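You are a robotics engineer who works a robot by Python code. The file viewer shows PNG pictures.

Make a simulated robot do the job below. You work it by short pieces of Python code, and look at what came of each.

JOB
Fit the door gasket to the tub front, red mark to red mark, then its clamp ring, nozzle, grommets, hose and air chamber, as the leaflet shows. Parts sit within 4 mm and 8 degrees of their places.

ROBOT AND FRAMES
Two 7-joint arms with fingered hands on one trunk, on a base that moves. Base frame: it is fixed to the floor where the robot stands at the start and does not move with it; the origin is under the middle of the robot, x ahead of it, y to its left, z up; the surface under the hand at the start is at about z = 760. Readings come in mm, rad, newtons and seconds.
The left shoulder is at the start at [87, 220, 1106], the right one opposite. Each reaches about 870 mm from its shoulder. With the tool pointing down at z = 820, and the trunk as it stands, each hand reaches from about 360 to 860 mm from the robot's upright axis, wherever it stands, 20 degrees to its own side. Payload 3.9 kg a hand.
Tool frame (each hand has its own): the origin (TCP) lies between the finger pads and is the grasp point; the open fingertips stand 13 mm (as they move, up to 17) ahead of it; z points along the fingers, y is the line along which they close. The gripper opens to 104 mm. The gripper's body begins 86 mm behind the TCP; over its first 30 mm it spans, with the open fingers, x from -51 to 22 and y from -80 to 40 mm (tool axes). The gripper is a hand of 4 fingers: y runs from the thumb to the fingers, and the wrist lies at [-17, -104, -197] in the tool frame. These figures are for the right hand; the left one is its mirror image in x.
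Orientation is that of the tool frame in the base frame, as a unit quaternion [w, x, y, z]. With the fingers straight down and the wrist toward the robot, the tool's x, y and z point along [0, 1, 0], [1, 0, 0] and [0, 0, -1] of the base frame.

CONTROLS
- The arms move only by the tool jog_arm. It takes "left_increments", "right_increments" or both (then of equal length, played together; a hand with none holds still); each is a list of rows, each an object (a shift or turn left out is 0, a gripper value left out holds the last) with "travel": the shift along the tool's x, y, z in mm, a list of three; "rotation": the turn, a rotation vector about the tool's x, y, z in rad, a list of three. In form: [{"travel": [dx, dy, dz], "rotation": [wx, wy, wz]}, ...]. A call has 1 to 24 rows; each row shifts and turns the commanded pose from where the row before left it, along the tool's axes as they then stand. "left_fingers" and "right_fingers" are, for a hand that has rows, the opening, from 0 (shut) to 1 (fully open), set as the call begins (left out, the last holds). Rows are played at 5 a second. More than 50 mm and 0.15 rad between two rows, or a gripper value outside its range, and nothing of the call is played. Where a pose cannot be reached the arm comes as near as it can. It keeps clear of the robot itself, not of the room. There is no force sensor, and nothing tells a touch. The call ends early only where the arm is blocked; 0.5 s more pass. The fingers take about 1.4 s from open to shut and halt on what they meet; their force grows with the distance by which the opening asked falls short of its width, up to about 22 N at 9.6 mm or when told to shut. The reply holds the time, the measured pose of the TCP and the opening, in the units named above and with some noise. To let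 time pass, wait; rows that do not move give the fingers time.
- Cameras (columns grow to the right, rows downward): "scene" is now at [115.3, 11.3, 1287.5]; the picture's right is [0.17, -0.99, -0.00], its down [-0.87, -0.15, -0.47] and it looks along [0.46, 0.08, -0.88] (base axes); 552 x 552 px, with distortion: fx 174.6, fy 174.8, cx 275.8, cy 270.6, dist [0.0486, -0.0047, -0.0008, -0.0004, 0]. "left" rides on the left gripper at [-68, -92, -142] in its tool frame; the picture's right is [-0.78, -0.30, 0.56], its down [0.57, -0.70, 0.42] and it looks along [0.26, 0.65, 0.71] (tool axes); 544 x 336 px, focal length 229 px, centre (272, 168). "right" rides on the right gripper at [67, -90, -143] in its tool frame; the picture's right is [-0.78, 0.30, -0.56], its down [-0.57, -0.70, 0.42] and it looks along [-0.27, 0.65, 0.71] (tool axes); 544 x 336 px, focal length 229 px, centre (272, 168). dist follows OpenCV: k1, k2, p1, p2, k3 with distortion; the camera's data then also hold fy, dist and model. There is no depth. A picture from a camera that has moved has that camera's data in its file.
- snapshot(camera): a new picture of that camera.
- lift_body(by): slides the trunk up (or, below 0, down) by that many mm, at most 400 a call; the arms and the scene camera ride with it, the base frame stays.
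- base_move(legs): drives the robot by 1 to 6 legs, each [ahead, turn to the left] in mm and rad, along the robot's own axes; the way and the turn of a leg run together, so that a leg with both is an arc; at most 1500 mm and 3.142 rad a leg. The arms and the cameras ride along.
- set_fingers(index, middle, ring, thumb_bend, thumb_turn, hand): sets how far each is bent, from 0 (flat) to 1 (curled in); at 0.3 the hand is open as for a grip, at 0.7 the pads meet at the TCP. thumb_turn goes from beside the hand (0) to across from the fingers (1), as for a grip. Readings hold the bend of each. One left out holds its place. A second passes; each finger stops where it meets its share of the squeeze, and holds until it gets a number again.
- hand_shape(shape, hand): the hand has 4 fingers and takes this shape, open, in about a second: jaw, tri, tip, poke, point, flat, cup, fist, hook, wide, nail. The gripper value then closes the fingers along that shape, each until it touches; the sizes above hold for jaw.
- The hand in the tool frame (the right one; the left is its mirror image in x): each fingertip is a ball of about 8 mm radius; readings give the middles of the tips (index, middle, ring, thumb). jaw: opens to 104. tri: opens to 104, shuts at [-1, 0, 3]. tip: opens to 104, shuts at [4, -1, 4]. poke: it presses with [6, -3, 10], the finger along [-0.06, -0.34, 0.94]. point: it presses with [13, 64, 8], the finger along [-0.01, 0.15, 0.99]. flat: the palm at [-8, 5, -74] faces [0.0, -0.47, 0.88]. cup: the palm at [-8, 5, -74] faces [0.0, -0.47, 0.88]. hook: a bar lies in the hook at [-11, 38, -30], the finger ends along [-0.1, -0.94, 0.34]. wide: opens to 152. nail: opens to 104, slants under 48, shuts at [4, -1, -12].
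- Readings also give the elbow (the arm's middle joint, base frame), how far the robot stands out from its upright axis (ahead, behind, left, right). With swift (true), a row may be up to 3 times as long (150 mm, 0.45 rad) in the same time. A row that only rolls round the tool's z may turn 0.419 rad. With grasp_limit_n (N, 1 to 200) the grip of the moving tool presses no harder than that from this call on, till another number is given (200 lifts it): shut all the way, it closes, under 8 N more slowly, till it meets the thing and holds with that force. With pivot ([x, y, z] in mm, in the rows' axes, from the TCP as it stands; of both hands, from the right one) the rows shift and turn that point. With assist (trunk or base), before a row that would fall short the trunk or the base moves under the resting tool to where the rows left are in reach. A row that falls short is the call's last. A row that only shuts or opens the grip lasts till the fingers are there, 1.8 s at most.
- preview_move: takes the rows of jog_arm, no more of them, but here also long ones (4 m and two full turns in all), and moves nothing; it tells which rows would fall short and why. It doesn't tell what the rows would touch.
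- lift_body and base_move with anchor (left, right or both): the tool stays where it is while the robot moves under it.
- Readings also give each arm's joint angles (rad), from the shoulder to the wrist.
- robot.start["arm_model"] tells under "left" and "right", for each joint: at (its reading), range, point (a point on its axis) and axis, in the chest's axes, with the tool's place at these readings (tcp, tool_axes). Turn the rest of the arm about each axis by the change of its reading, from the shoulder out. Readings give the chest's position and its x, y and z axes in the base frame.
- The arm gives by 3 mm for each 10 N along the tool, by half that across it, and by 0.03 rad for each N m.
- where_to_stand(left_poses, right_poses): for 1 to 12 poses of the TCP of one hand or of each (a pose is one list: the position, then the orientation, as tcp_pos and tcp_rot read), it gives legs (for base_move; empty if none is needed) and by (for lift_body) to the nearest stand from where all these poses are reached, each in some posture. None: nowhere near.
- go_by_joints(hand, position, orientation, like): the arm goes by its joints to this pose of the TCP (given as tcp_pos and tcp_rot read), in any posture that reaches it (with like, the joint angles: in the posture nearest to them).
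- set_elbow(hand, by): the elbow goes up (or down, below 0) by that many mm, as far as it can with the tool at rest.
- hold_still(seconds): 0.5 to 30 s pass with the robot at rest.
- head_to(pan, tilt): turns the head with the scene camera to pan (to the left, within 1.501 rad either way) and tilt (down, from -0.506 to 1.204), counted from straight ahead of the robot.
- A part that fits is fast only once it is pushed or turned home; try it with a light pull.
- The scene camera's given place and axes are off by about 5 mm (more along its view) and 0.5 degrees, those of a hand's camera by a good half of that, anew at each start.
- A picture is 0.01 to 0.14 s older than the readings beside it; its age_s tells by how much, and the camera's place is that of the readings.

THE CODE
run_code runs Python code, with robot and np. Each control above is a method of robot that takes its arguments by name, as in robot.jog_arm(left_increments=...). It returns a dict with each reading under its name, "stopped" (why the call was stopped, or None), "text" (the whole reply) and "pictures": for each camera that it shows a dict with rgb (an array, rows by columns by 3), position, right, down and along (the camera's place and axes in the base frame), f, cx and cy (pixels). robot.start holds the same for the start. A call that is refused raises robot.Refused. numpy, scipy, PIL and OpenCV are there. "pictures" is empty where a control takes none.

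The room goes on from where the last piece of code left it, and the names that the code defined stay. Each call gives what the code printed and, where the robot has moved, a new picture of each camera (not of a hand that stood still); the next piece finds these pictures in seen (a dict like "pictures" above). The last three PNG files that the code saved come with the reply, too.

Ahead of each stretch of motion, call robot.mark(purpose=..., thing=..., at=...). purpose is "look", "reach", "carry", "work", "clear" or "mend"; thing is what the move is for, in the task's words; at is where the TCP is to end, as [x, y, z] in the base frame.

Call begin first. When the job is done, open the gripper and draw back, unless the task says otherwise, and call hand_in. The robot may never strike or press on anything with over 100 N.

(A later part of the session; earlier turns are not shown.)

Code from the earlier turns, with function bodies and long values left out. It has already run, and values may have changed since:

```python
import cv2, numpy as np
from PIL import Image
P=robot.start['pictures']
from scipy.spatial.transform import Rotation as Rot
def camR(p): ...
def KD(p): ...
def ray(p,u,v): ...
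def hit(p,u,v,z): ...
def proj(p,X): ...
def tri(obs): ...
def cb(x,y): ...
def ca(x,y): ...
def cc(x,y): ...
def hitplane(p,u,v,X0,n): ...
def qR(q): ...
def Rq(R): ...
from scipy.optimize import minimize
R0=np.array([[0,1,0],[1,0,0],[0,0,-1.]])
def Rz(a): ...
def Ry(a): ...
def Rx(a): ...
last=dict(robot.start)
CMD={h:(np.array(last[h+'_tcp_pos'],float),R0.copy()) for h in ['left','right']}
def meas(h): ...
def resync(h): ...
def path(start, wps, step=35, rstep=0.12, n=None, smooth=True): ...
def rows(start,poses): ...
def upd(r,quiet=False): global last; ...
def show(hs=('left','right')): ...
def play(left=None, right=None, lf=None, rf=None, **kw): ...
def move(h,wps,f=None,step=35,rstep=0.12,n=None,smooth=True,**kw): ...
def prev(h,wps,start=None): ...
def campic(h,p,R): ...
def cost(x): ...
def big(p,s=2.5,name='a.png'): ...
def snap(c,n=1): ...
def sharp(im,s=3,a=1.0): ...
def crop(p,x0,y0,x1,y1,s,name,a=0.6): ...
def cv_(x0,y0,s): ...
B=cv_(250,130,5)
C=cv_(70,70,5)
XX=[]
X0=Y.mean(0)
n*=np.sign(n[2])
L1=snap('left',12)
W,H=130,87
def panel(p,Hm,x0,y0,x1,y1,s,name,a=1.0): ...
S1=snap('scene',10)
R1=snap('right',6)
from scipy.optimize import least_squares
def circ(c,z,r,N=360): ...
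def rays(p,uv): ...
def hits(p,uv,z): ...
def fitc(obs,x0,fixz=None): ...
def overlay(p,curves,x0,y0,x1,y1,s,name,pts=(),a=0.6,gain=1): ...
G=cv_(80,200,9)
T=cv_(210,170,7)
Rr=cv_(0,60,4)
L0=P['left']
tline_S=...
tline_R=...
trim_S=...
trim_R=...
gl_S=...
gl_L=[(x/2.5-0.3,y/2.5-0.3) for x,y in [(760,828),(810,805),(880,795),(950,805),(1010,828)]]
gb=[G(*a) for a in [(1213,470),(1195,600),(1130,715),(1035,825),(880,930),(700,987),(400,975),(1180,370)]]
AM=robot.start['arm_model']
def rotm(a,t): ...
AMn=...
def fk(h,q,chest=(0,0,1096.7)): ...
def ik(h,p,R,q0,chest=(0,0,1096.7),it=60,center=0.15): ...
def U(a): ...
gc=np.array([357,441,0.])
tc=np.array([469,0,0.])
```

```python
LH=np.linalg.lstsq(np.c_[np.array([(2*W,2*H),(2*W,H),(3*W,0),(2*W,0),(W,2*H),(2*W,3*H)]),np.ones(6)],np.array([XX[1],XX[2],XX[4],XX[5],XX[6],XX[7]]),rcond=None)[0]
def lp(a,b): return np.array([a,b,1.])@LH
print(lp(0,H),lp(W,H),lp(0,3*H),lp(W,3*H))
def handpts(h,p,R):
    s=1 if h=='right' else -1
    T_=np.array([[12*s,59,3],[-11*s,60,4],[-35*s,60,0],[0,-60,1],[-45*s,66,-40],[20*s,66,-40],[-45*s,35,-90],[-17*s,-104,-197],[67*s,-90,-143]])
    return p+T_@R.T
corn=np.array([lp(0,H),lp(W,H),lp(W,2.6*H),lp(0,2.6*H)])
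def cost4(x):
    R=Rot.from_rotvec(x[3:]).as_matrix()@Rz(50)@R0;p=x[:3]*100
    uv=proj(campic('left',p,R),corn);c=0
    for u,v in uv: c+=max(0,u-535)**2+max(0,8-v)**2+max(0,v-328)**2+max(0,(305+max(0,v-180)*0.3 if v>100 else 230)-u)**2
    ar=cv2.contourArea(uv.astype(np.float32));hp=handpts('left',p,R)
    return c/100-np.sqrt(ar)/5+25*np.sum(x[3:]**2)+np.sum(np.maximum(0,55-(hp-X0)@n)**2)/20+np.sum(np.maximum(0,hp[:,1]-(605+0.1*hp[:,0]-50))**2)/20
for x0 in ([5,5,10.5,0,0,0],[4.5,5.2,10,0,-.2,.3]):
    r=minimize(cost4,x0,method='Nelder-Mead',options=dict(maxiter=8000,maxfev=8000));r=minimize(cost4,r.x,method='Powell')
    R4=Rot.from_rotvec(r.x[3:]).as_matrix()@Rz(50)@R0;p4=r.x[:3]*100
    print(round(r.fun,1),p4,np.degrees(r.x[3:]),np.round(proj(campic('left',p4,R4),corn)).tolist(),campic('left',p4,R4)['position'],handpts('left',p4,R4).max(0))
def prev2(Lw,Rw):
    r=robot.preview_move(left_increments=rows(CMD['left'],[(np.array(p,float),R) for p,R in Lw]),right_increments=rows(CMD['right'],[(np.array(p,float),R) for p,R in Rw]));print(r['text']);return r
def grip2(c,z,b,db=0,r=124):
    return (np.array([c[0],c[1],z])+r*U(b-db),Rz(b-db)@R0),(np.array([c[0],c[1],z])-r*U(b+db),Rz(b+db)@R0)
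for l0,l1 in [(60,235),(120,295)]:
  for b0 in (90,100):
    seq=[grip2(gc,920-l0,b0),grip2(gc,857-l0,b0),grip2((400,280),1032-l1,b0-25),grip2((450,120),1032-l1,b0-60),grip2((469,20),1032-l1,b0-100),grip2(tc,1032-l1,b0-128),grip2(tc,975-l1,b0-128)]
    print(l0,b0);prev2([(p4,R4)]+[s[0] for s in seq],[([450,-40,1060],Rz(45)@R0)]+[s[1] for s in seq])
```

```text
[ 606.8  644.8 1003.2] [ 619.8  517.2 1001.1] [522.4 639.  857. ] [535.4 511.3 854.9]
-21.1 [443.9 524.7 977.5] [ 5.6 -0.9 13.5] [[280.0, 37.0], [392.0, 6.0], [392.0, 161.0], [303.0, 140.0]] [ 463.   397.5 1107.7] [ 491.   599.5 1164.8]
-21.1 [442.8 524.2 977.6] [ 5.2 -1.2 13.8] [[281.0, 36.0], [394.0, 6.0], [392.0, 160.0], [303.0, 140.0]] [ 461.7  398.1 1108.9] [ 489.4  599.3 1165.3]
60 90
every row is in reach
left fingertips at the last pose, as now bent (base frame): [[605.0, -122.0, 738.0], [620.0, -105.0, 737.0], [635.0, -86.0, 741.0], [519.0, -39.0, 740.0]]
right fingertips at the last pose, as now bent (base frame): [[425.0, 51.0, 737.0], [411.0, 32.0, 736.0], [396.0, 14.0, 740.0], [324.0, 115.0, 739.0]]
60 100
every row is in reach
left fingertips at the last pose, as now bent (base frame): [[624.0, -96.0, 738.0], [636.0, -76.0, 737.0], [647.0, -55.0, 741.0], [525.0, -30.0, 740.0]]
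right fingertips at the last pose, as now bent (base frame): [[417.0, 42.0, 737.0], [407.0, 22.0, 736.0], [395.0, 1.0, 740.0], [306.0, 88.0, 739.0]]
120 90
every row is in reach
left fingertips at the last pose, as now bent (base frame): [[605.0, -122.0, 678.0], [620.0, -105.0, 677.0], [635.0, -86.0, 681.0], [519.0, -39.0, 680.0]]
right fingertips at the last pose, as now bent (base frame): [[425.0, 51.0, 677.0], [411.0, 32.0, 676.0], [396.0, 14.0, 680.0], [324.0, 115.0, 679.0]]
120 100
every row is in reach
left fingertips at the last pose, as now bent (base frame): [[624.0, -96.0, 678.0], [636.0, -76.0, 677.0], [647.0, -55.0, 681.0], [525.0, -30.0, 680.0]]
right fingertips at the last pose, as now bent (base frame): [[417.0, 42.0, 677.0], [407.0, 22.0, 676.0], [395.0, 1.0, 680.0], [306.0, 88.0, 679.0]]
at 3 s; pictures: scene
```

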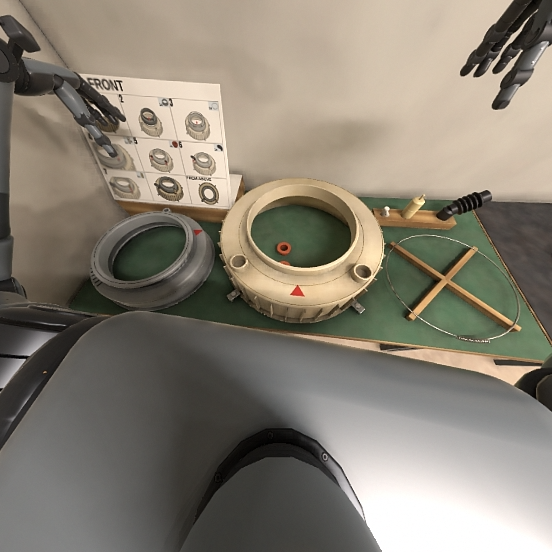

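```python
corn=np.array([lp(0.25*W,H),lp(W,H),lp(W,2*H),lp(0.25*W,2*H)])
def cost4(x):
    R=Rot.from_rotvec(x[3:]).as_matrix()@Rz(55)@R0;p=x[:3]*100
    uv=proj(campic('left',p,R),corn);c=0
    for u,v in uv: c+=max(0,u-535)**2+max(0,8-v)**2+max(0,v-328)**2+max(0,(305+max(0,v-180)*0.3 if v>100 else 230)-u)**2
    ar=cv2.contourArea(uv.astype(np.float32));hp=handpts('left',p,R)
    return c/100-np.sqrt(ar)/2+15*np.sum(x[3:]**2)+np.sum(np.maximum(0,50-(hp-X0)@n)**2)/10+np.sum(np.maximum(0,hp[:,1]-(605+0.1*hp[:,0]-50))**2)/10+np.sum(np.maximum(0,920-hp[:,2])**2)/10
out=[]
for x0 in ([5,5,10.5,0,0,0],[4.5,5.2,10,0,-.2,.3],[5,5.2,9.6,0,-.2,.6]):
    r=minimize(cost4,x0,method='Nelder-Mead',options=dict(maxiter=8000,maxfev=8000));r=minimize(cost4,r.x,method='Nelder-Mead',options=dict(maxiter=8000,maxfev=8000))
    R4=Rot.from_rotvec(r.x[3:]).as_matrix()@Rz(55)@R0;p4=r.x[:3]*100;out.append((r.fun,p4,R4))
    print(round(r.fun,1),p4,np.degrees(r.x[3:]),np.round(proj(campic('left',p4,R4),corn)).tolist(),campic('left',p4,R4)['position'],handpts('left',p4,R4).max(0),((handpts('left',p4,R4)-X0)@n))
_,p4,R4=min(out,key=lambda a:a[0])
prev('left',[(p4,R4)])
for b,pp in [(45,[450,-40,1060]),(30,[470,-80,1060]),(20,[430,-100,1080])]:
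    cp=campic('right',np.array(pp,float),Rz(b)@R0);print(b,np.round(proj(cp,[[460,44,795],[400,40,795],[285,-13,890],[340,150,915],[357,317,866],[469,150,926],[619,0,926]])).tolist())
```

```text
-41.5 [436.3 519.3 968.7] [ 0.  0. -0.] [[269.0, 24.0], [356.0, -6.0], [364.0, 97.0], [287.0, 100.0]] [ 439.   404.  1110.8] [ 490.6  599.1 1165.7] [101.5 115.6 133.5 175.4 157.5 114.6 200.3 313.  222. ]
-61.3 [479.3 543.3 928.6] [  4.8 -11.7  41.6] [[382.0, -2.0], [539.0, 30.0], [423.0, 193.0], [348.0, 115.0]] [ 535.9  438.2 1067.2] [ 534.1  604.4 1104.8] [ 79.5  96.3 116.9  77.  151.  102.  180.1 213.4 116.6]
-61.3 [479.3 543.3 928.6] [  4.9 -11.7  41.6] [[382.0, -2.0], [539.0, 30.0], [423.0, 193.0], [348.0, 115.0]] [ 535.9  438.1 1067.2] [ 534.1  604.4 1104.8] [ 79.5  96.3 117.   77.  151.1 102.  180.1 213.4 116.6]
every row is in reach
left fingertips at the last pose, as now bent (base frame): [[483.0, 603.0, 936.0], [461.0, 602.0, 931.0], [437.0, 599.0, 931.0], [487.0, 484.0, 921.0]]
45 [[174.0, 210.0], [135.0, 220.0], [10.0, 281.0], [72.0, 112.0], [77.0, 42.0], [187.0, 114.0], [295.0, 192.0]]
30 [[137.0, 197.0], [94.0, 216.0], [-49.0, 311.0], [-34.0, 109.0], [-51.0, 17.0], [120.0, 89.0], [260.0, 155.0]]
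20 [[138.0, 186.0], [103.0, 208.0], [11.0, 295.0], [-30.0, 121.0], [-87.0, 28.0], [107.0, 86.0], [247.0, 133.0]]
at 3 s; pictures: scene
```

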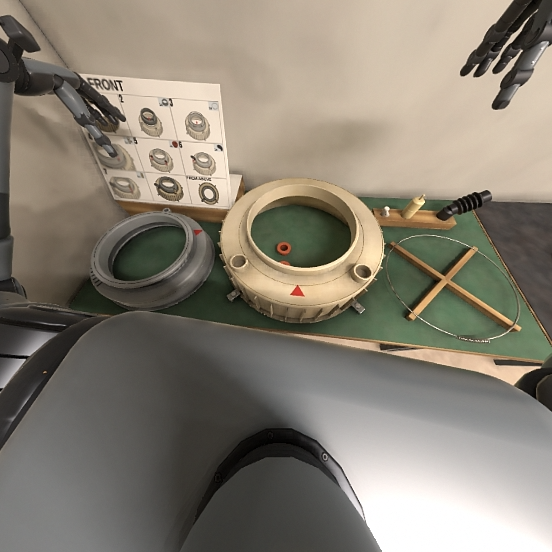

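```python
robot.mark(purpose='reach',thing='door gasket',at=[479,540,932])
upd(robot.lift_body(by=100,anchor='both'));show();print(last['chest position'])
def move2(Lw,Rw,lf=None,rf=None,step=35,rstep=0.12,n=None,smooth=True,**kw):
    if n is None: n=max(len(path(CMD['left'],Lw,step,rstep,None,smooth)),len(path(CMD['right'],Rw,step,rstep,None,smooth)))
    return play(path(CMD['left'],Lw,step,rstep,n,smooth),path(CMD['right'],Rw,step,rstep,n,smooth),lf,rf,**kw)
resync('left');resync('right')
p4=np.array([477,540,932.])
move2([(p4,R4)],[([450,-40,1060],Rz(45)@R0)],lf=0.46,rf=0.46)
L2=snap('left',8);R2=snap('right',8);S2=snap('scene',8)
crop(L2,300,0,544,230,5,'a.png');crop(R2,0,0,340,336,4,'b.png')
```

```text
left [ 524.6  467.5 1051.4] err [-0.4 -0.5 -0.6] rot err deg [-0.  -0.1  0.2] w 103.7 q [-0.07, 1.04, 0.39, 2.1, 0.93, -1.36, 0.68] elb [78.5, 477.4, 1058.3]
right [ 554.  -247.7 1158.7] err [-0.2  0.4  0. ] rot err deg [0. 0. 0.] w 103.8 q [0.79, 1.21, -0.29, 2.17, 1.14, -1.68, 0.87] elb [236.3, -463.0, 1164.1]
[-0.7, -0.3, 1196.6]
left [476.5 540.3 932.6] err [-0.5  0.3  0.6] rot err deg [ 0.1  0.3 -0.4] w 47.3 q [0.05, 0.84, -0.04, 1.9, 0.06, -1.89, 1.8] elb [109.2, 439.7, 1007.8]
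right [ 450.7  -36.8 1060.4] err [0.7 3.2 0.4] rot err deg [ 0.   0.  -0.2] w 48.1 q [0.78, 0.94, -0.61, 2.45, 1.07, -1.47, 0.63] elb [275.7, -417.4, 1101.5]
at 8 s; pictures: scene, right, left, a.png, b.png
```

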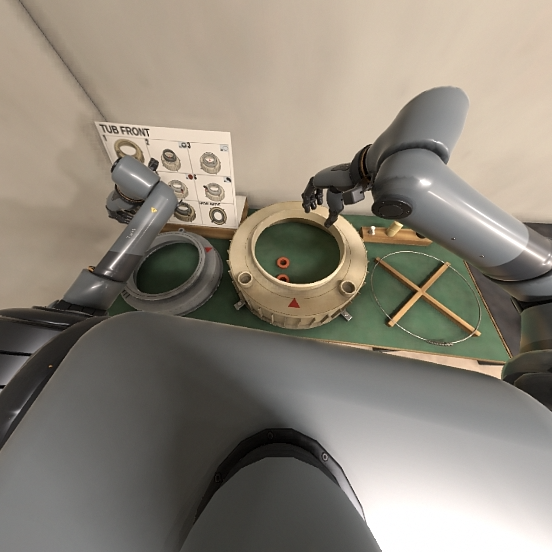

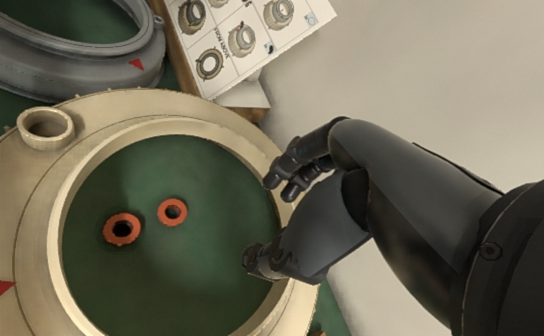

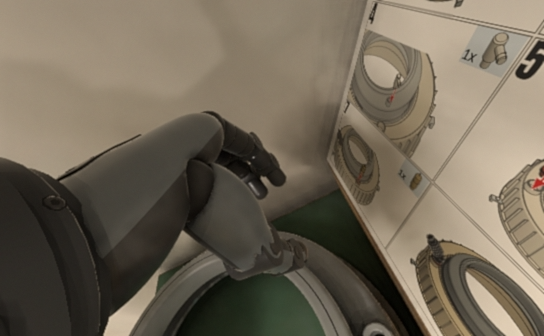

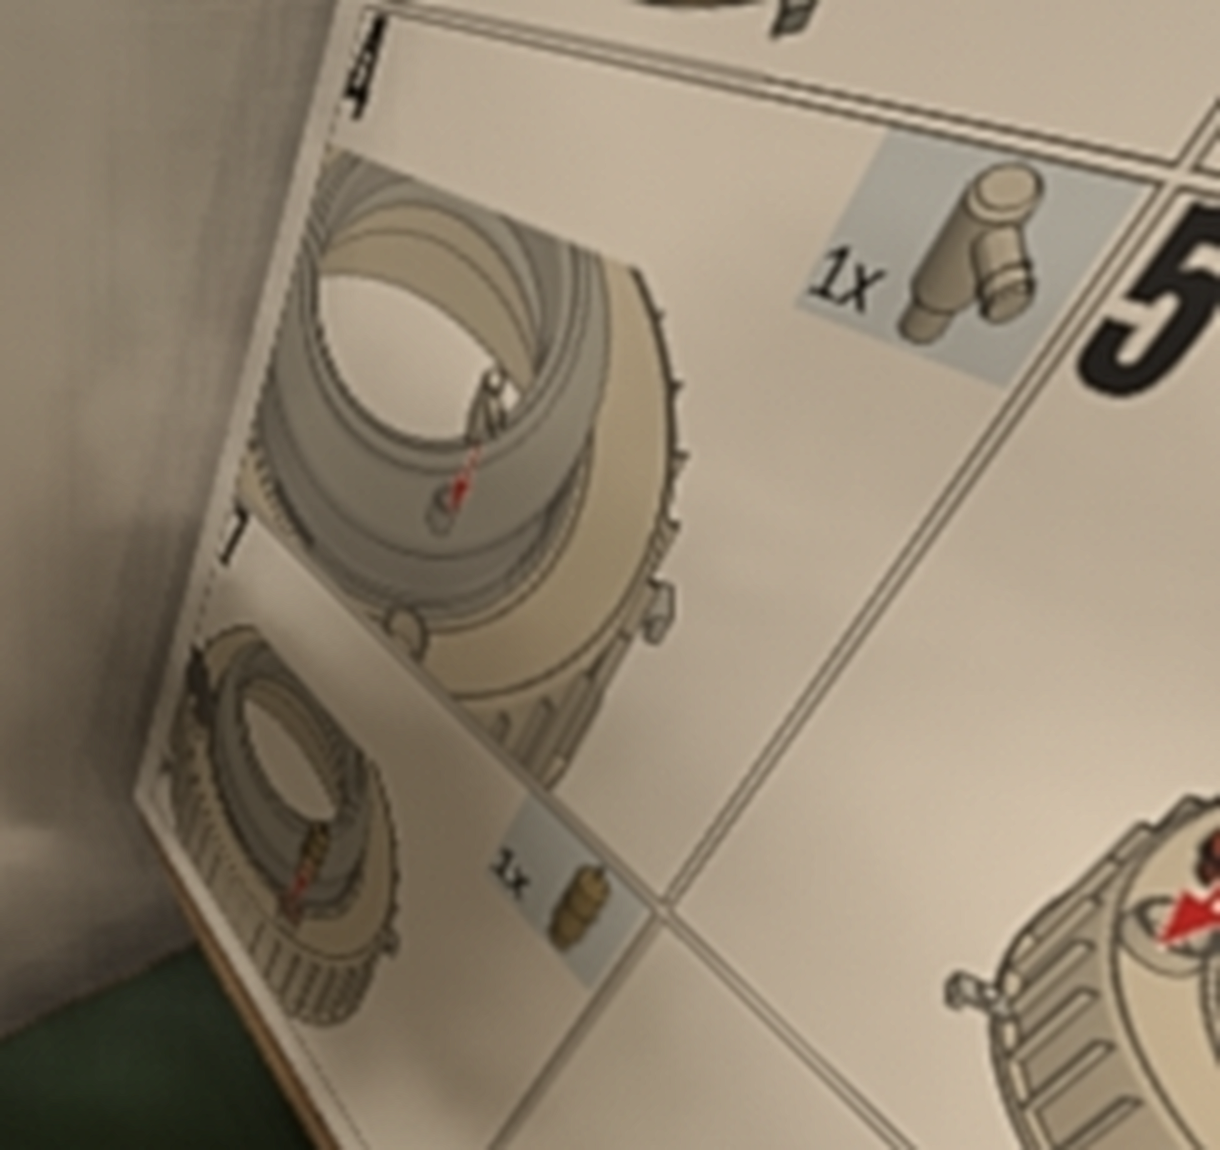

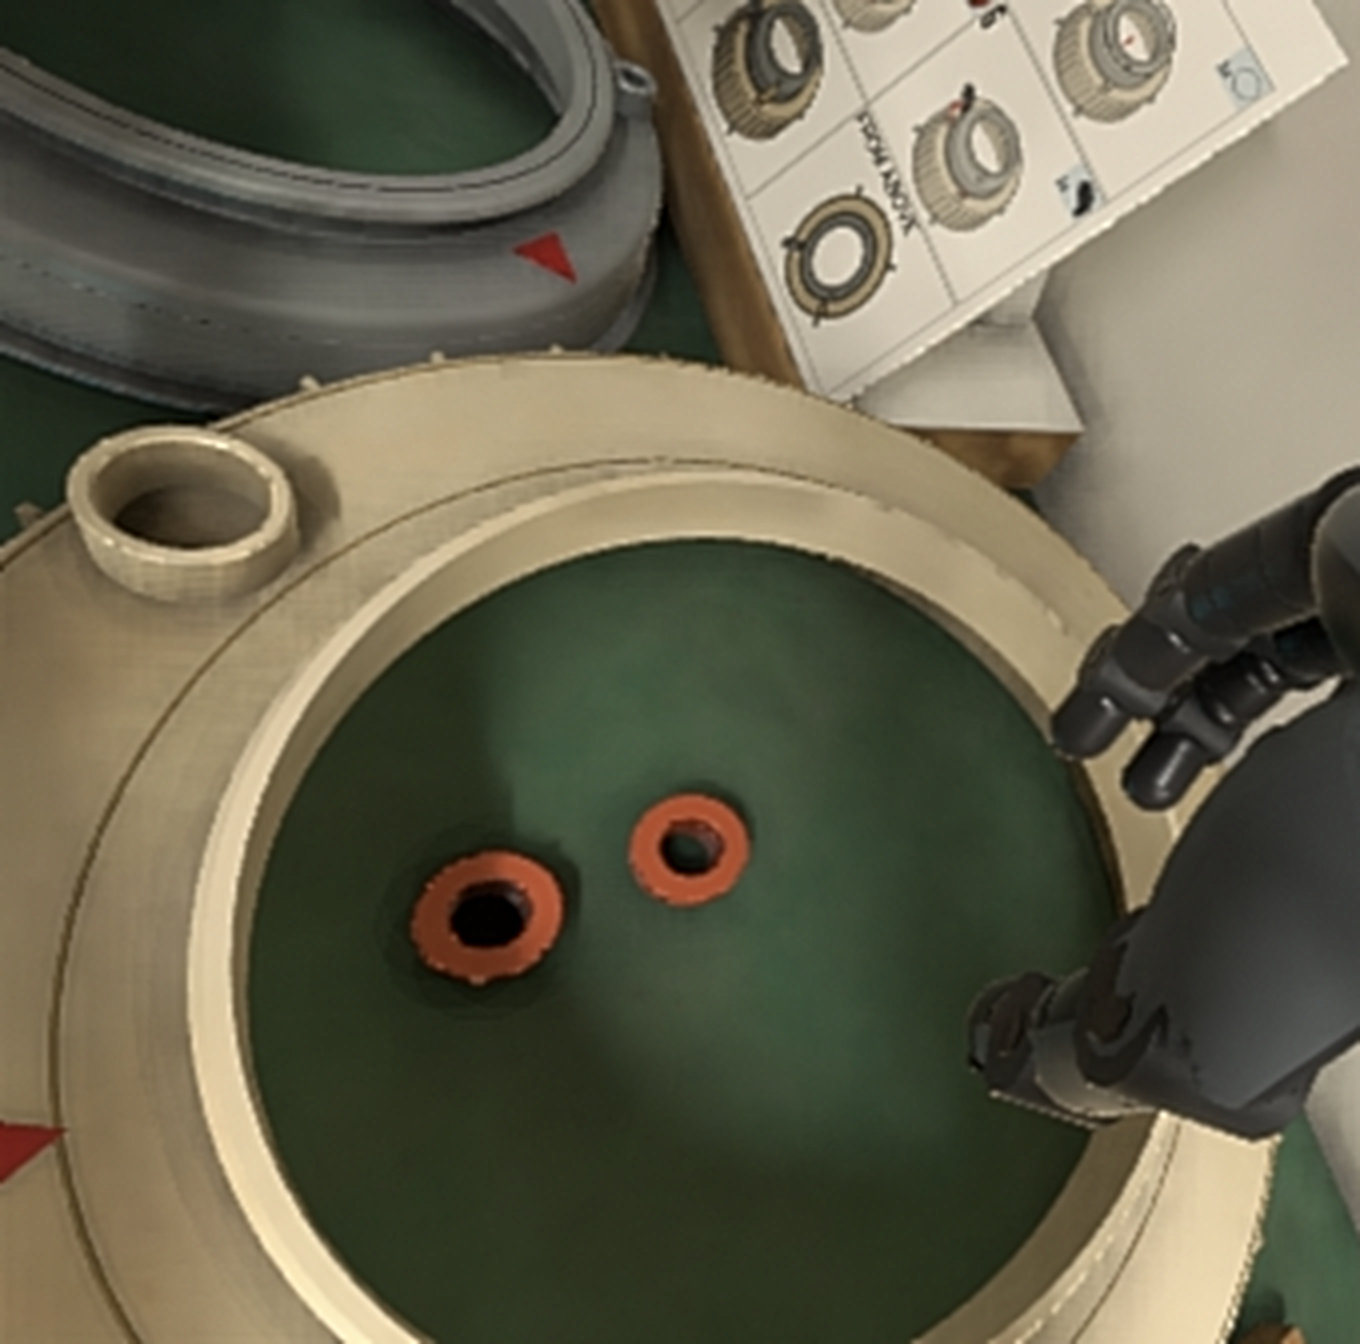

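```python
A=cv_(300,0,5)
src=np.array([A(360,5),A(1178,178),A(663,908),A(228,498)],np.float32);dst=np.array([(0,H),(W,H),(W,2*H),(0,2*H)],np.float32)
H4=cv2.getPerspectiveTransform(dst,src)
panel(L2,H4,0,H,W,2*H,11,'a.png',0.8);panel(L2,H4,0,2*H,W,3*H,10,'b.png',0.8)
r=robot.snapshot(camera='scene');upd(r);show();print(r['text'])
panel(L2,H4,W,2*H,2*W,3*H,10,'c.png',0.8)
```

```text
left [476.5 540.3 932.6] err [-0.5  0.3  0.6] rot err deg [ 0.1  0.3 -0.4] w 47.3 q [0.05, 0.84, -0.04, 1.9, 0.06, -1.89, 1.8] elb [109.2, 439.7, 1007.8]
right [ 450.7  -36.8 1060.4] err [0.7 3.2 0.4] rot err deg [ 0.   0.  -0.2] w 48.1 q [0.78, 0.94, -0.61, 2.45, 1.07, -1.47, 0.63] elb [275.7, -417.4, 1101.5]
taken
at 8 s; pictures: a.png, b.png, c.png
```

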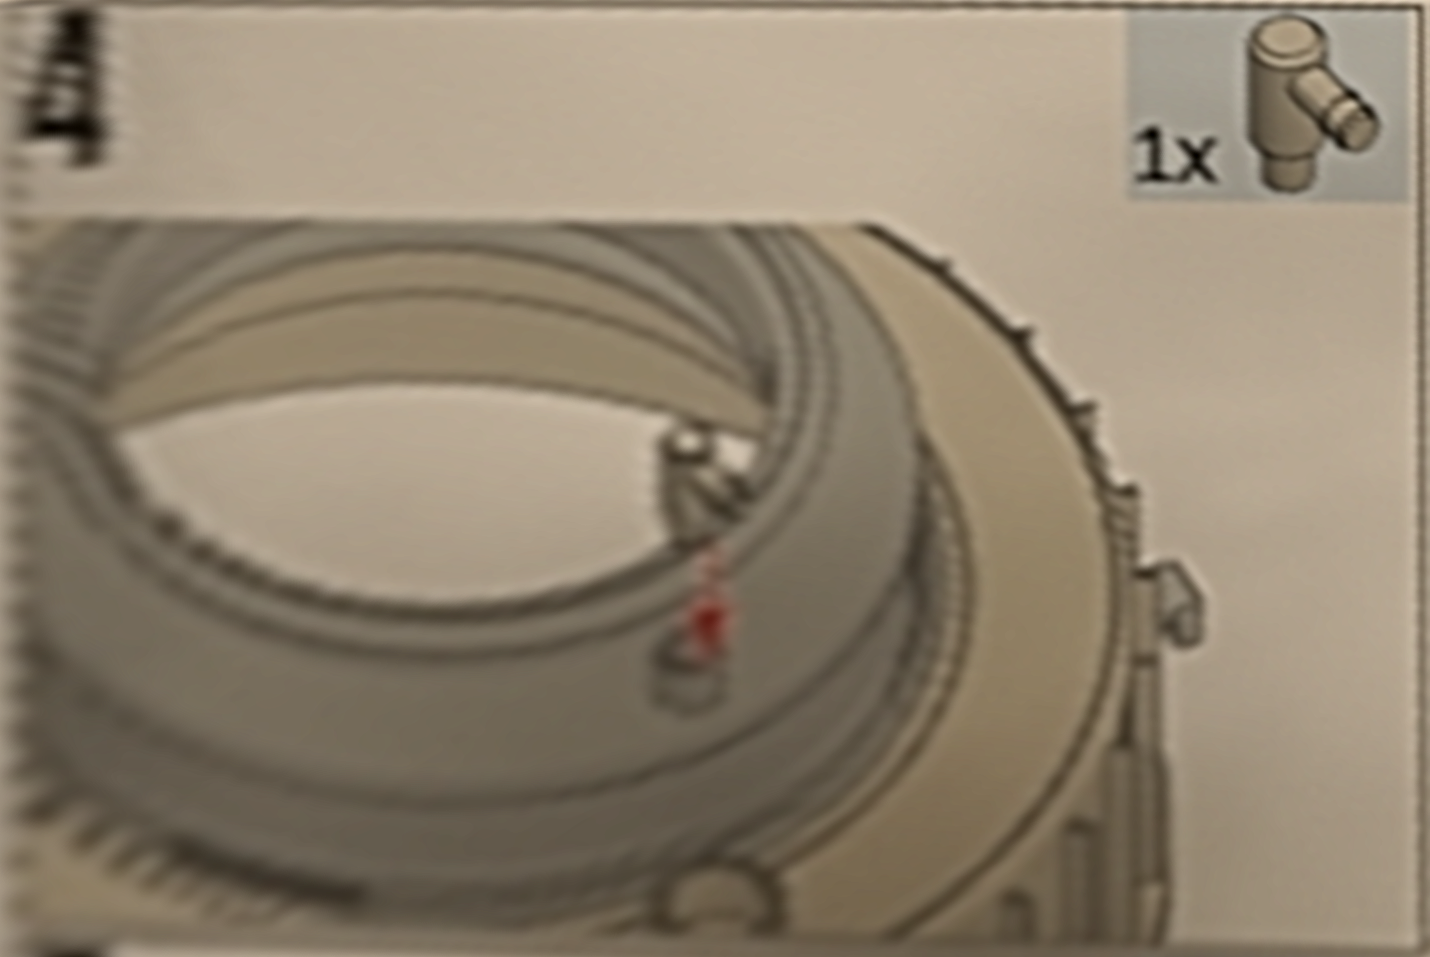

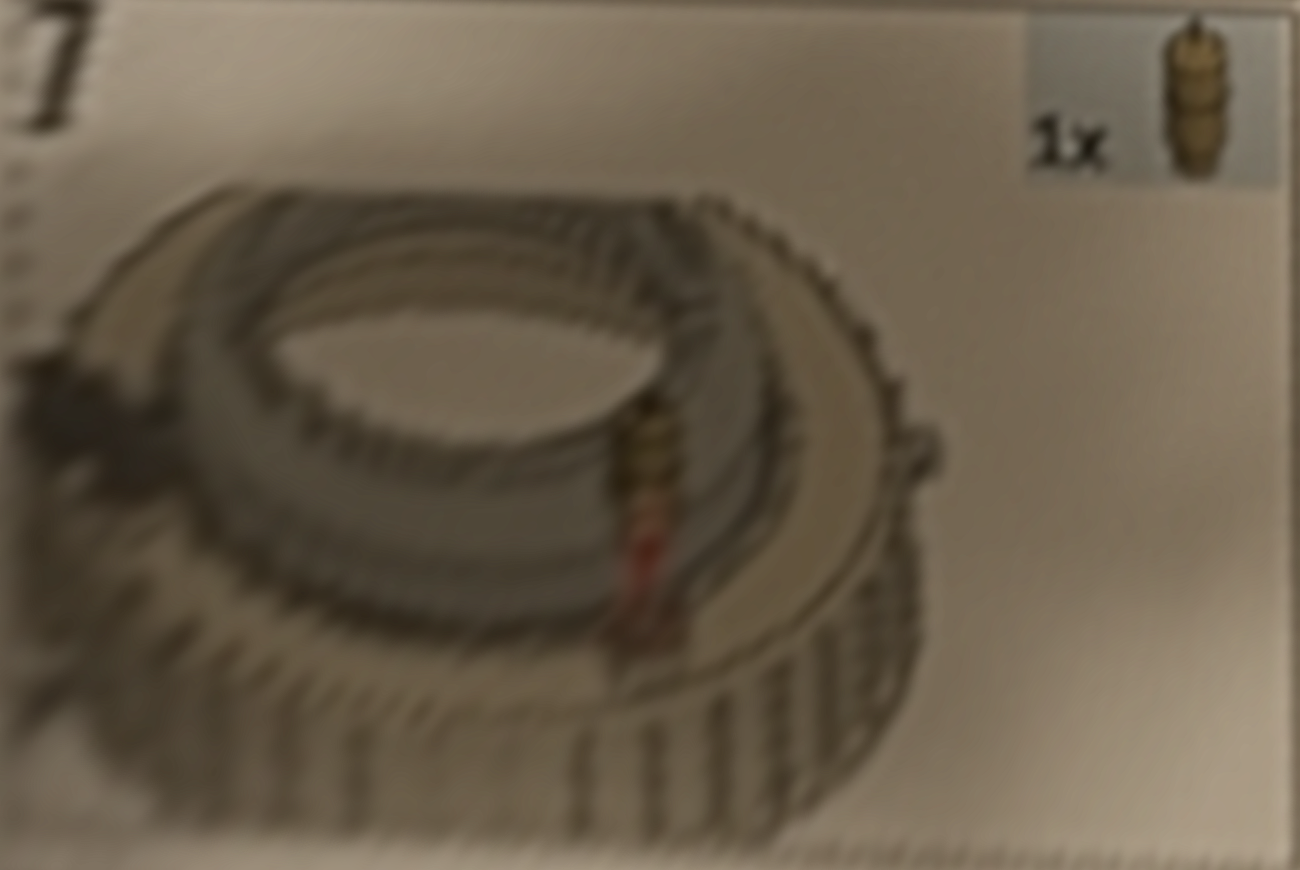

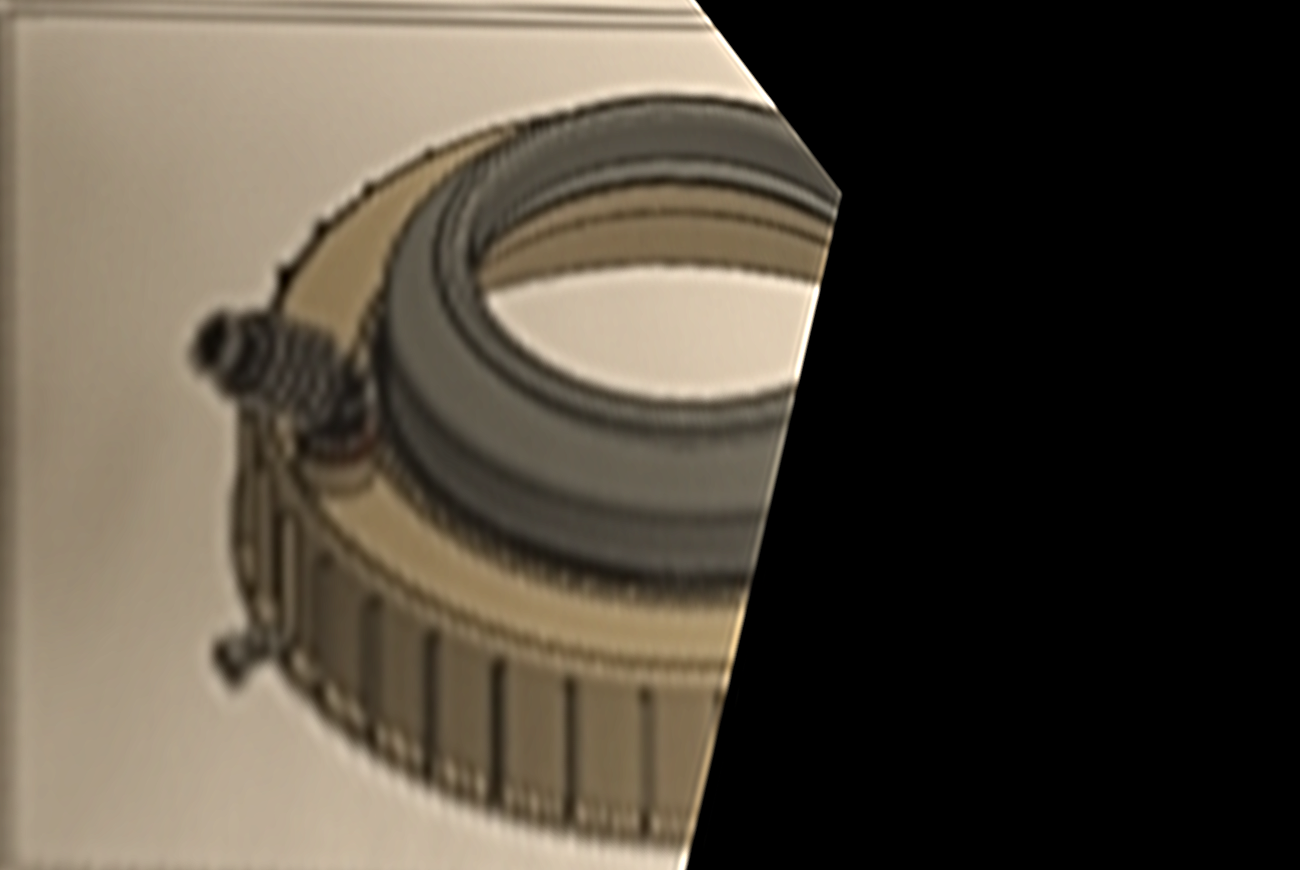

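```python
from scipy.ndimage import map_coordinates
for i in range(3):
    p=robot.snapshot(camera='right')['pictures']['right'];print(p['position'],np.round(p['along'],4).tolist())
for p,c in [(S1,'scene'),(S2,'scene'),(L0,'left'),(L1,'left'),(L2,'left'),(R1,'right'),(R2,'right')]: p['cam']=c
COR={c:np.zeros(6) for c in ('scene','left','right')}
def cor(p,C=None):
    x=(C or COR)[p['cam']];M=camR(p);W_=M@Rot.from_rotvec(np.radians(x[3:])).as_matrix()
    q=dict(p);q.update(position=np.array(p['position'])+M@x[:3],right=W_[:,0],down=W_[:,1],along=W_[:,2]);return q
_snap=snap
def snap(c,n=6):
    p=_snap(c,n);p['cam']=c;return p
def gray(p): return cv2.cvtColor(p['rgb'],cv2.COLOR_RGB2GRAY).astype(float)
def trace(p,X,w=2.5,mode='dark',th=3,img=None):
    g=gray(p) if img is None else img;q=cor(p)
    Xc=(X-q['position'])@camR(q);ok=Xc[:,2]>0.3*np.linalg.norm(Xc,axis=1)
    uv=proj(q,X);t=np.gradient(uv,axis=0);t/=np.linalg.norm(t,axis=1)[:,None]+1e-9;nn=np.c_[t[:,1],-t[:,0]]
    s=np.arange(-w-1.5,w+1.51,0.1);out=[]
    for a,b,c,o in zip(uv,nn,t,ok):
        if not o or a[0]<5 or a[1]<5 or a[0]>g.shape[1]-6 or a[1]>g.shape[0]-6: continue
        v=np.mean([map_coordinates(g,[a[1]+s*b[1]+k*c[1],a[0]+s*b[0]+k*c[0]],order=1) for k in (-2,-1,0,1,2)],0)
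        if mode=='dark': d=np.minimum(v[:-30],v[30:])-v[15:-15]
        elif mode=='bright': d=v[15:-15]-np.maximum(v[:-30],v[30:])
        elif mode=='up': d=v[22:-8]-v[8:-22]
        elif mode=='down': d=v[8:-22]-v[22:-8]
        else: d=np.abs(v[8:-22]-v[22:-8])
        i=np.argmax(d)
        if d[i]>th and 0<i<len(d)-1: out.append(a+b*s[15+i])
    return np.array(out).reshape(-1,2)
def arc(c,a0=0,a1=360,st=3):
    t=np.radians(np.arange(a0,a1,st));return np.c_[c[0]+c[2]*np.cos(t),c[1]+c[2]*np.sin(t),np.full(len(t),c[3])]
crop(S2,110,190,380,340,5,'a.png');crop(L2,130,200,420,336,4.5,'b.png')
```

```text
[ 339.9  -53.5 1204.2] [0.6473, 0.269, -0.7132]
[ 339.9  -53.5 1204.2] [0.6473, 0.269, -0.7132]
[ 339.9  -53.5 1204.2] [0.6473, 0.269, -0.7132]
at 8 s; pictures: a.png, b.png
```

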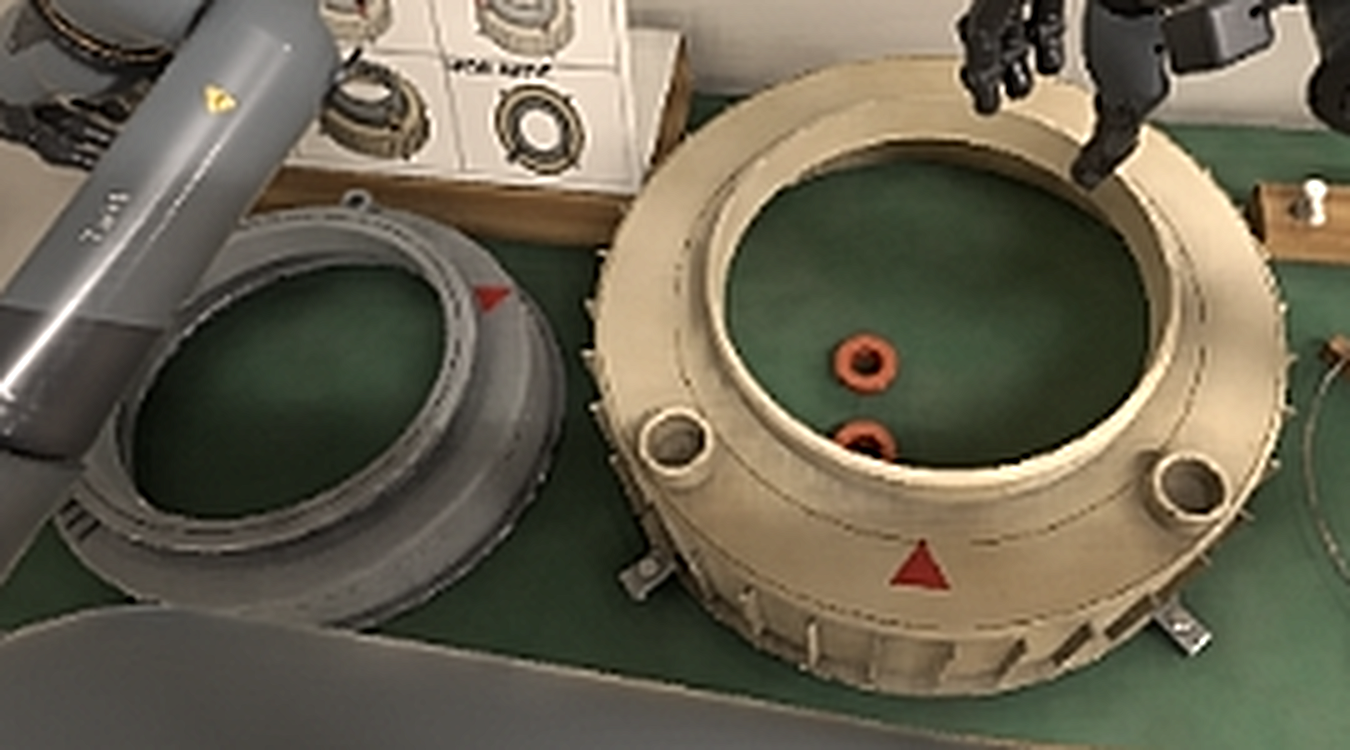

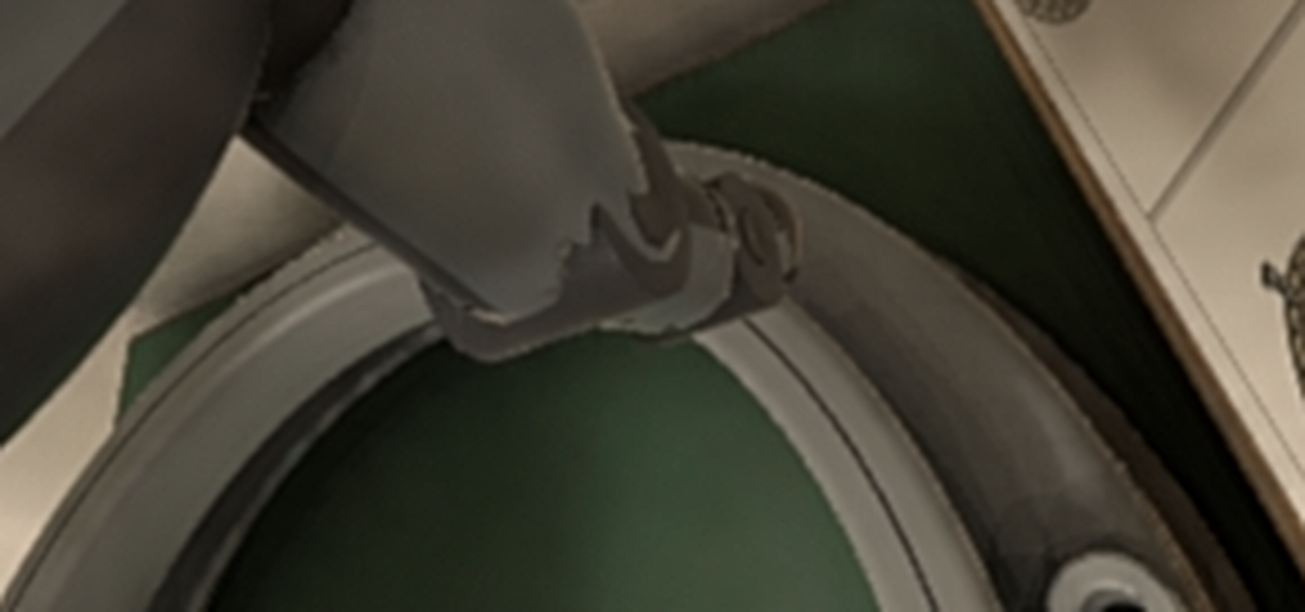

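```python
A2=cv_(110,190,5);B2=cv_(130,200,4.5);Q=cv_(0,0,4);LB=cv_(250,270,6);LZ=cv_(290,50,4)
PT={'tmark':[(S1,T(613,803)),(S2,A2(922,540)),(R2,Q(66,1131))],
'gmark':[(S1,G(1102,272)),(S2,A2(512,290)),(R2,Q(576,284))],
'port':[(S1,G(778,92)),(S2,A2(355,199)),(L1,LB(548,172)),(R2,Q(632,76)),(L2,B2(1116,606))],
'gromF':[(S1,T(518,546)),(S2,A2(866,362)),(L0,LZ(827,1040)),(R2,Q(690,848))],
'sockL':[(S1,T(203,638)),(S2,A2(675,437)),(R2,Q(180,492))],
'lr':[(L1,B(635,380)),(S1,C(580,531)),(R2,Q(866,102)),(S2,A2(445,57))],
'lbr':[(L1,B(1363,603)),(S1,C(797,692)),(R2,Q(825,400)),(S2,A2(637,192))],
'l57':[(L1,B(152,477)),(S1,C(370,510)),(L2,A(663,908))],
'l6':[(L1,B(556,58)),(S1,C(540,362))],
'blk':[(S1,T(224,36)),(S2,A2(683,35)),(R2,Q(1083,431)),(L0,cc(752,92))],
'noz':[(S1,T(1238,268)),(R1,Rr(871,672)),(S2,A2(1316,190))]}
PX={k:tri([(p,*uv) for p,uv in v])[0] for k,v in PT.items()}
CI={'tline':[(S1,tline_S),(R1,tline_R),(R2,[Q(*a) for a in [(120,1330),(55,1060),(75,920),(140,730),(260,610),(420,510),(660,459)]]),(L0,[LZ(*a) for a in [(1010,240),(800,272),(600,335),(420,450),(300,580),(240,760),(235,900),(280,1120)]])],
 'gline':[(S1,gl_S),(L1,[LB(*a) for a in [(295,390),(420,322),(590,296),(780,330),(930,392)]]),(L2,[B2(*a) for a in [(750,322),(830,420),(925,600),(330,268),(170,400),(10,600)]]),(R2,[Q(*a) for a in [(10,68),(150,140),(300,180),(420,189),(540,158),(595,80),(565,5)]])]}
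CX={'tline':np.array([469,0,179,890.]),'gline':np.array([357,441,124,866.])}
p,R=meas('right');ft=p+np.array(last['right_fingertips'])@R.T
KN=[(S2,A2(988,98),ft[0]),(S2,A2(1088,175),ft[3])]
def BA(verbose=True):
    pics={}
    for v in list(PT.values())+list(CI.values()):
        for p,_ in v: pics[id(p)]=p
    for p,_,_ in KN: pics[id(p)]=p
    ids=list(pics);pk=list(PT);ck=list(CI);cams=['scene','left','right']
    x0=np.concatenate([COR[c] for c in cams]+[np.zeros(6*len(ids))]+[PX[k] for k in pk]+[CX[k] for k in ck])
    nrm={}
    for k in ck:
        for j,(p,uv) in enumerate(CI[k]): nrm[k,j]=rays(p,uv)@camR(p)
    def un(x):
        C_={c:x[6*i:6*i+6] for i,c in enumerate(cams)};o=18
        D={i:x[o+6*j:o+6*j+6] for j,i in enumerate(ids)};o+=6*len(ids)
        P_={k:x[o+3*j:o+3*j+3] for j,k in enumerate(pk)};o+=3*len(pk)
        return C_,D,P_,{k:x[o+4*j:o+4*j+4] for j,k in enumerate(ck)}
    def f(x,det=False):
        C_,D,P_,X_=un(x);res={}
        q={i:cor(pics[i],{pics[i]['cam']:C_[pics[i]['cam']]+D[i]}) for i in ids}
        res['prior']=np.concatenate([C_['scene']/[4,4,6,.5,.5,.5],C_['left']/[2.5,2.5,3.5,.3,.3,.3],C_['right']/[2.5,2.5,3.5,.3,.3,.3]]+[D[i]/[.4,.4,.4,.08,.08,.08] for i in ids])
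        for k in pk: res[k]=np.concatenate([(proj(q[id(p)],P_[k])[0]-uv)/0.5 for p,uv in PT[k]])
        for k in ck:
            c=X_[k]
            for j,(p,uv) in enumerate(CI[k]):
                qq=q[id(p)];d=nrm[k,j]@camR(qq).T;o=qq['position'];t=(c[3]-o[2])/d[:,2];X=o+d*t[:,None]
                e=np.linalg.norm(X[:,:2]-c[:2],axis=1)-c[2]
                res[k,j]=e/(t/p['f'])/0.4*min(1,np.sqrt(20/len(e)))
        if KN: res['kn']=np.concatenate([(proj(q[id(p)],X)[0]-uv)/0.8 for p,uv,X in KN])
        return res if det else np.concatenate(list(res.values()))
    r=least_squares(f,x0,loss='soft_l1',f_scale=1.5,max_nfev=25)
    C_,D,P_,X_=un(r.x);COR.update({k:v.copy() for k,v in C_.items()});PX.update(P_);CX.update(X_)
    if verbose:
        print({k:np.round(v,2).tolist() for k,v in COR.items()});print({k:np.round(v,1).tolist() for k,v in PX.items()});print(CX)
        print({k:round(float(np.sqrt(np.mean(v**2))),1) for k,v in f(r.x,True).items()})
import time;t0=time.time();BA();print(time.time()-t0)
```

```text
{'scene': [0.68, 1.95, -1.58, -0.76, -0.3, 0.36], 'left': [-3.83, 1.87, -0.82, 0.36, -0.26, 0.04], 'right': [0.55, -0.84, 1.03, -0.24, -0.34, 0.03]}
{'tmark': [288.3, -11.5, 881.8], 'gmark': [457.2, 324.3, 823.4], 'port': [505.9, 463.7, 840.5], 'gromF': [461.3, 45.9, 781.8], 'sockL': [318.1, 144.3, 906.3], 'lr': [595.4, 393.3, 914.1], 'lbr': [554.9, 251.1, 842.1], 'l57': [584.0, 525.4, 916.0], 'l6': [641.2, 395.7, 988.0], 'blk': [754.2, 264.4, 823.7], 'noz': [660.5, -293.5, 819.9]}
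{'tline': array([467.6,   1.5, 181.7, 879.5]), 'gline': array([353.8, 449.3, 125.9, 856.4])}
{'prior': 0.5, 'tmark': 0.2, 'gmark': 0.4, 'port': 1.1, 'gromF': 0.6, 'sockL': 0.6, 'lr': 0.7, 'lbr': 1.5, 'l57': 0.2, 'l6': 1.2, 'blk': 0.6, 'noz': 0.2, ('tline', 0): 1.2, ('tline', 1): 1.7, ('tline', 2): 1.8, ('tline', 3): 1.1, ('gline', 0): 1.5, ('gline', 1): 0.8, ('gline', 2): 2.7, ('gline', 3): 1.6, 'kn': 0.7}
7.742913722991943
at 8 s; pictures: none, as the robot has not moved
```

```python
CX['tout']=np.array([467.6,1.5,238,880.])
def findr(p,c,z,rr,a0,a1):
    g=gray(p);q=cor(p);o=[]
    for r_ in rr:
        uv=proj(q,arc([c[0],c[1],r_,z],a0,a1,1));o.append(map_coordinates(g,[uv[:,1],uv[:,0]],order=1).mean())
    return np.array(o)
rr=np.arange(228,248,1.);print(dict(zip(rr,findr(S1,CX['tline'],880,rr,150,210).round())))
def retrace():
    t=CX['tline'];g=CX['gline']
    CI['tline']=[(S1,np.r_[trace(S1,arc(t,70,125),1.5),trace(S1,arc(t,150,220),1.5),trace(S1,arc(t,240,290),1.5)]),(S2,np.r_[trace(S2,arc(t,70,125),1.5),trace(S2,arc(t,150,220),1.5),trace(S2,arc(t,240,290),1.5)]),(R1,trace(R1,arc(t,230,370))),(R2,np.r_[trace(R2,arc(t,85,180)),trace(R2,arc(t,188,230))]),(L0,trace(L0,arc(t,-20,110)))]
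    CI['gline']=[(S1,trace(S1,arc(g),1.5)),(S2,trace(S2,arc(g,170,370),1.5)),(L1,trace(L1,arc(g,-30,40,2))),(L2,np.r_[trace(L2,arc(g,0,55,2)),trace(L2,arc(g,110,170,2))]),(R2,trace(R2,arc(g,-140,40)))]
    print([[len(a[1]) for a in v] for v in CI.values()])
retrace();BA()
g=CX['gline'];t=CX['tline']
overlay(cor(R2),[arc(g),arc(t),arc([t[0],t[1],152,915]),arc([g[0],g[1],175,760]),arc([g[0],g[1],115,g[3]]),arc([g[0],g[1],137,g[3]-2])],0,0,340,200,4,'a.png',gain=1.3)
overlay(cor(S1),[arc(g),arc(t),arc([t[0],t[1],152,915]),arc([g[0],g[1],175,760]),arc([g[0],g[1],115,g[3]]),arc([g[0],g[1],137,g[3]-2])],80,170,390,330,4.5,'b.png',gain=1.3)
overlay(cor(L2),[arc(g),arc(t),arc([t[0],t[1],152,915]),arc([g[0],g[1],175,760]),arc([g[0],g[1],115,g[3]]),arc([g[0],g[1],137,g[3]-2])],120,200,420,336,4.5,'c.png',gain=1.5)
```

```text
{np.float64(228.0): np.float64(167.0), np.float64(229.0): np.float64(156.0), np.float64(230.0): np.float64(145.0), np.float64(231.0): np.float64(145.0), np.float64(232.0): np.float64(155.0), np.float64(233.0): np.float64(161.0), np.float64(234.0): np.float64(159.0), np.float64(235.0): np.float64(150.0), np.float64(236.0): np.float64(141.0), np.float64(237.0): np.float64(131.0), np.float64(238.0): np.float64(121.0), np.float64(239.0): np.float64(113.0), np.float64(240.0): np.float64(108.0), np.float64(241.0): np.float64(105.0), np.float64(242.0): np.float64(103.0), np.float64(243.0): np.float64(100.0), np.float64(244.0): np.float64(98.0), np.float64(245.0): np.float64(96.0), np.float64(246.0): np.float64(94.0), np.float64(247.0): np.float64(91.0)}
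[[56, 48, 36, 36, 24], [104, 66, 24, 35, 45]]
{'scene': [0.19, 6.05, -1.87, -0.28, -0.23, 0.4], 'left': [-4.32, 1.05, -0.44, 0.3, -0.12, 0.13], 'right': [-1.31, -0.58, 0.03, -0.06, -0.03, -0.08]}
{'tmark': [288.3, -11.4, 881.4], 'gmark': [456.7, 323.1, 826.0], 'port': [506.0, 464.0, 842.0], 'gromF': [461.1, 45.9, 784.4], 'sockL': [317.8, 144.1, 906.5], 'lr': [594.7, 393.1, 916.5], 'lbr': [554.7, 251.3, 843.9], 'l57': [582.8, 523.7, 920.0], 'l6': [639.5, 395.5, 990.6], 'blk': [747.7, 260.1, 832.5], 'noz': [660.7, -293.5, 822.8]}
{'tline': array([467.7,   1.3, 181.2, 880.7]), 'gline': array([354. , 449.9, 126.1, 856.7]), 'tout': array([467.6,   1.5, 238. , 880. ])}
{'prior': 0.4, 'tmark': 0.1, 'gmark': 0.4, 'port': 1.4, 'gromF': 0.5, 'sockL': 0.7, 'lr': 0.7, 'lbr': 1.4, 'l57': 0.2, 'l6': 0.9, 'blk': 0.5, 'noz': 0.1, ('tline', 0): 0.3, ('tline', 1): 0.3, ('tline', 2): 0.1, ('tline', 3): 0.2, ('tline', 4): 0.3, ('gline', 0): 0.2, ('gline', 1): 0.1, ('gline', 2): 0.3, ('gline', 3): 0.6, ('gline', 4): 0.2, 'kn': 0.8}
at 8 s; pictures: a.png, b.png, c.png
```

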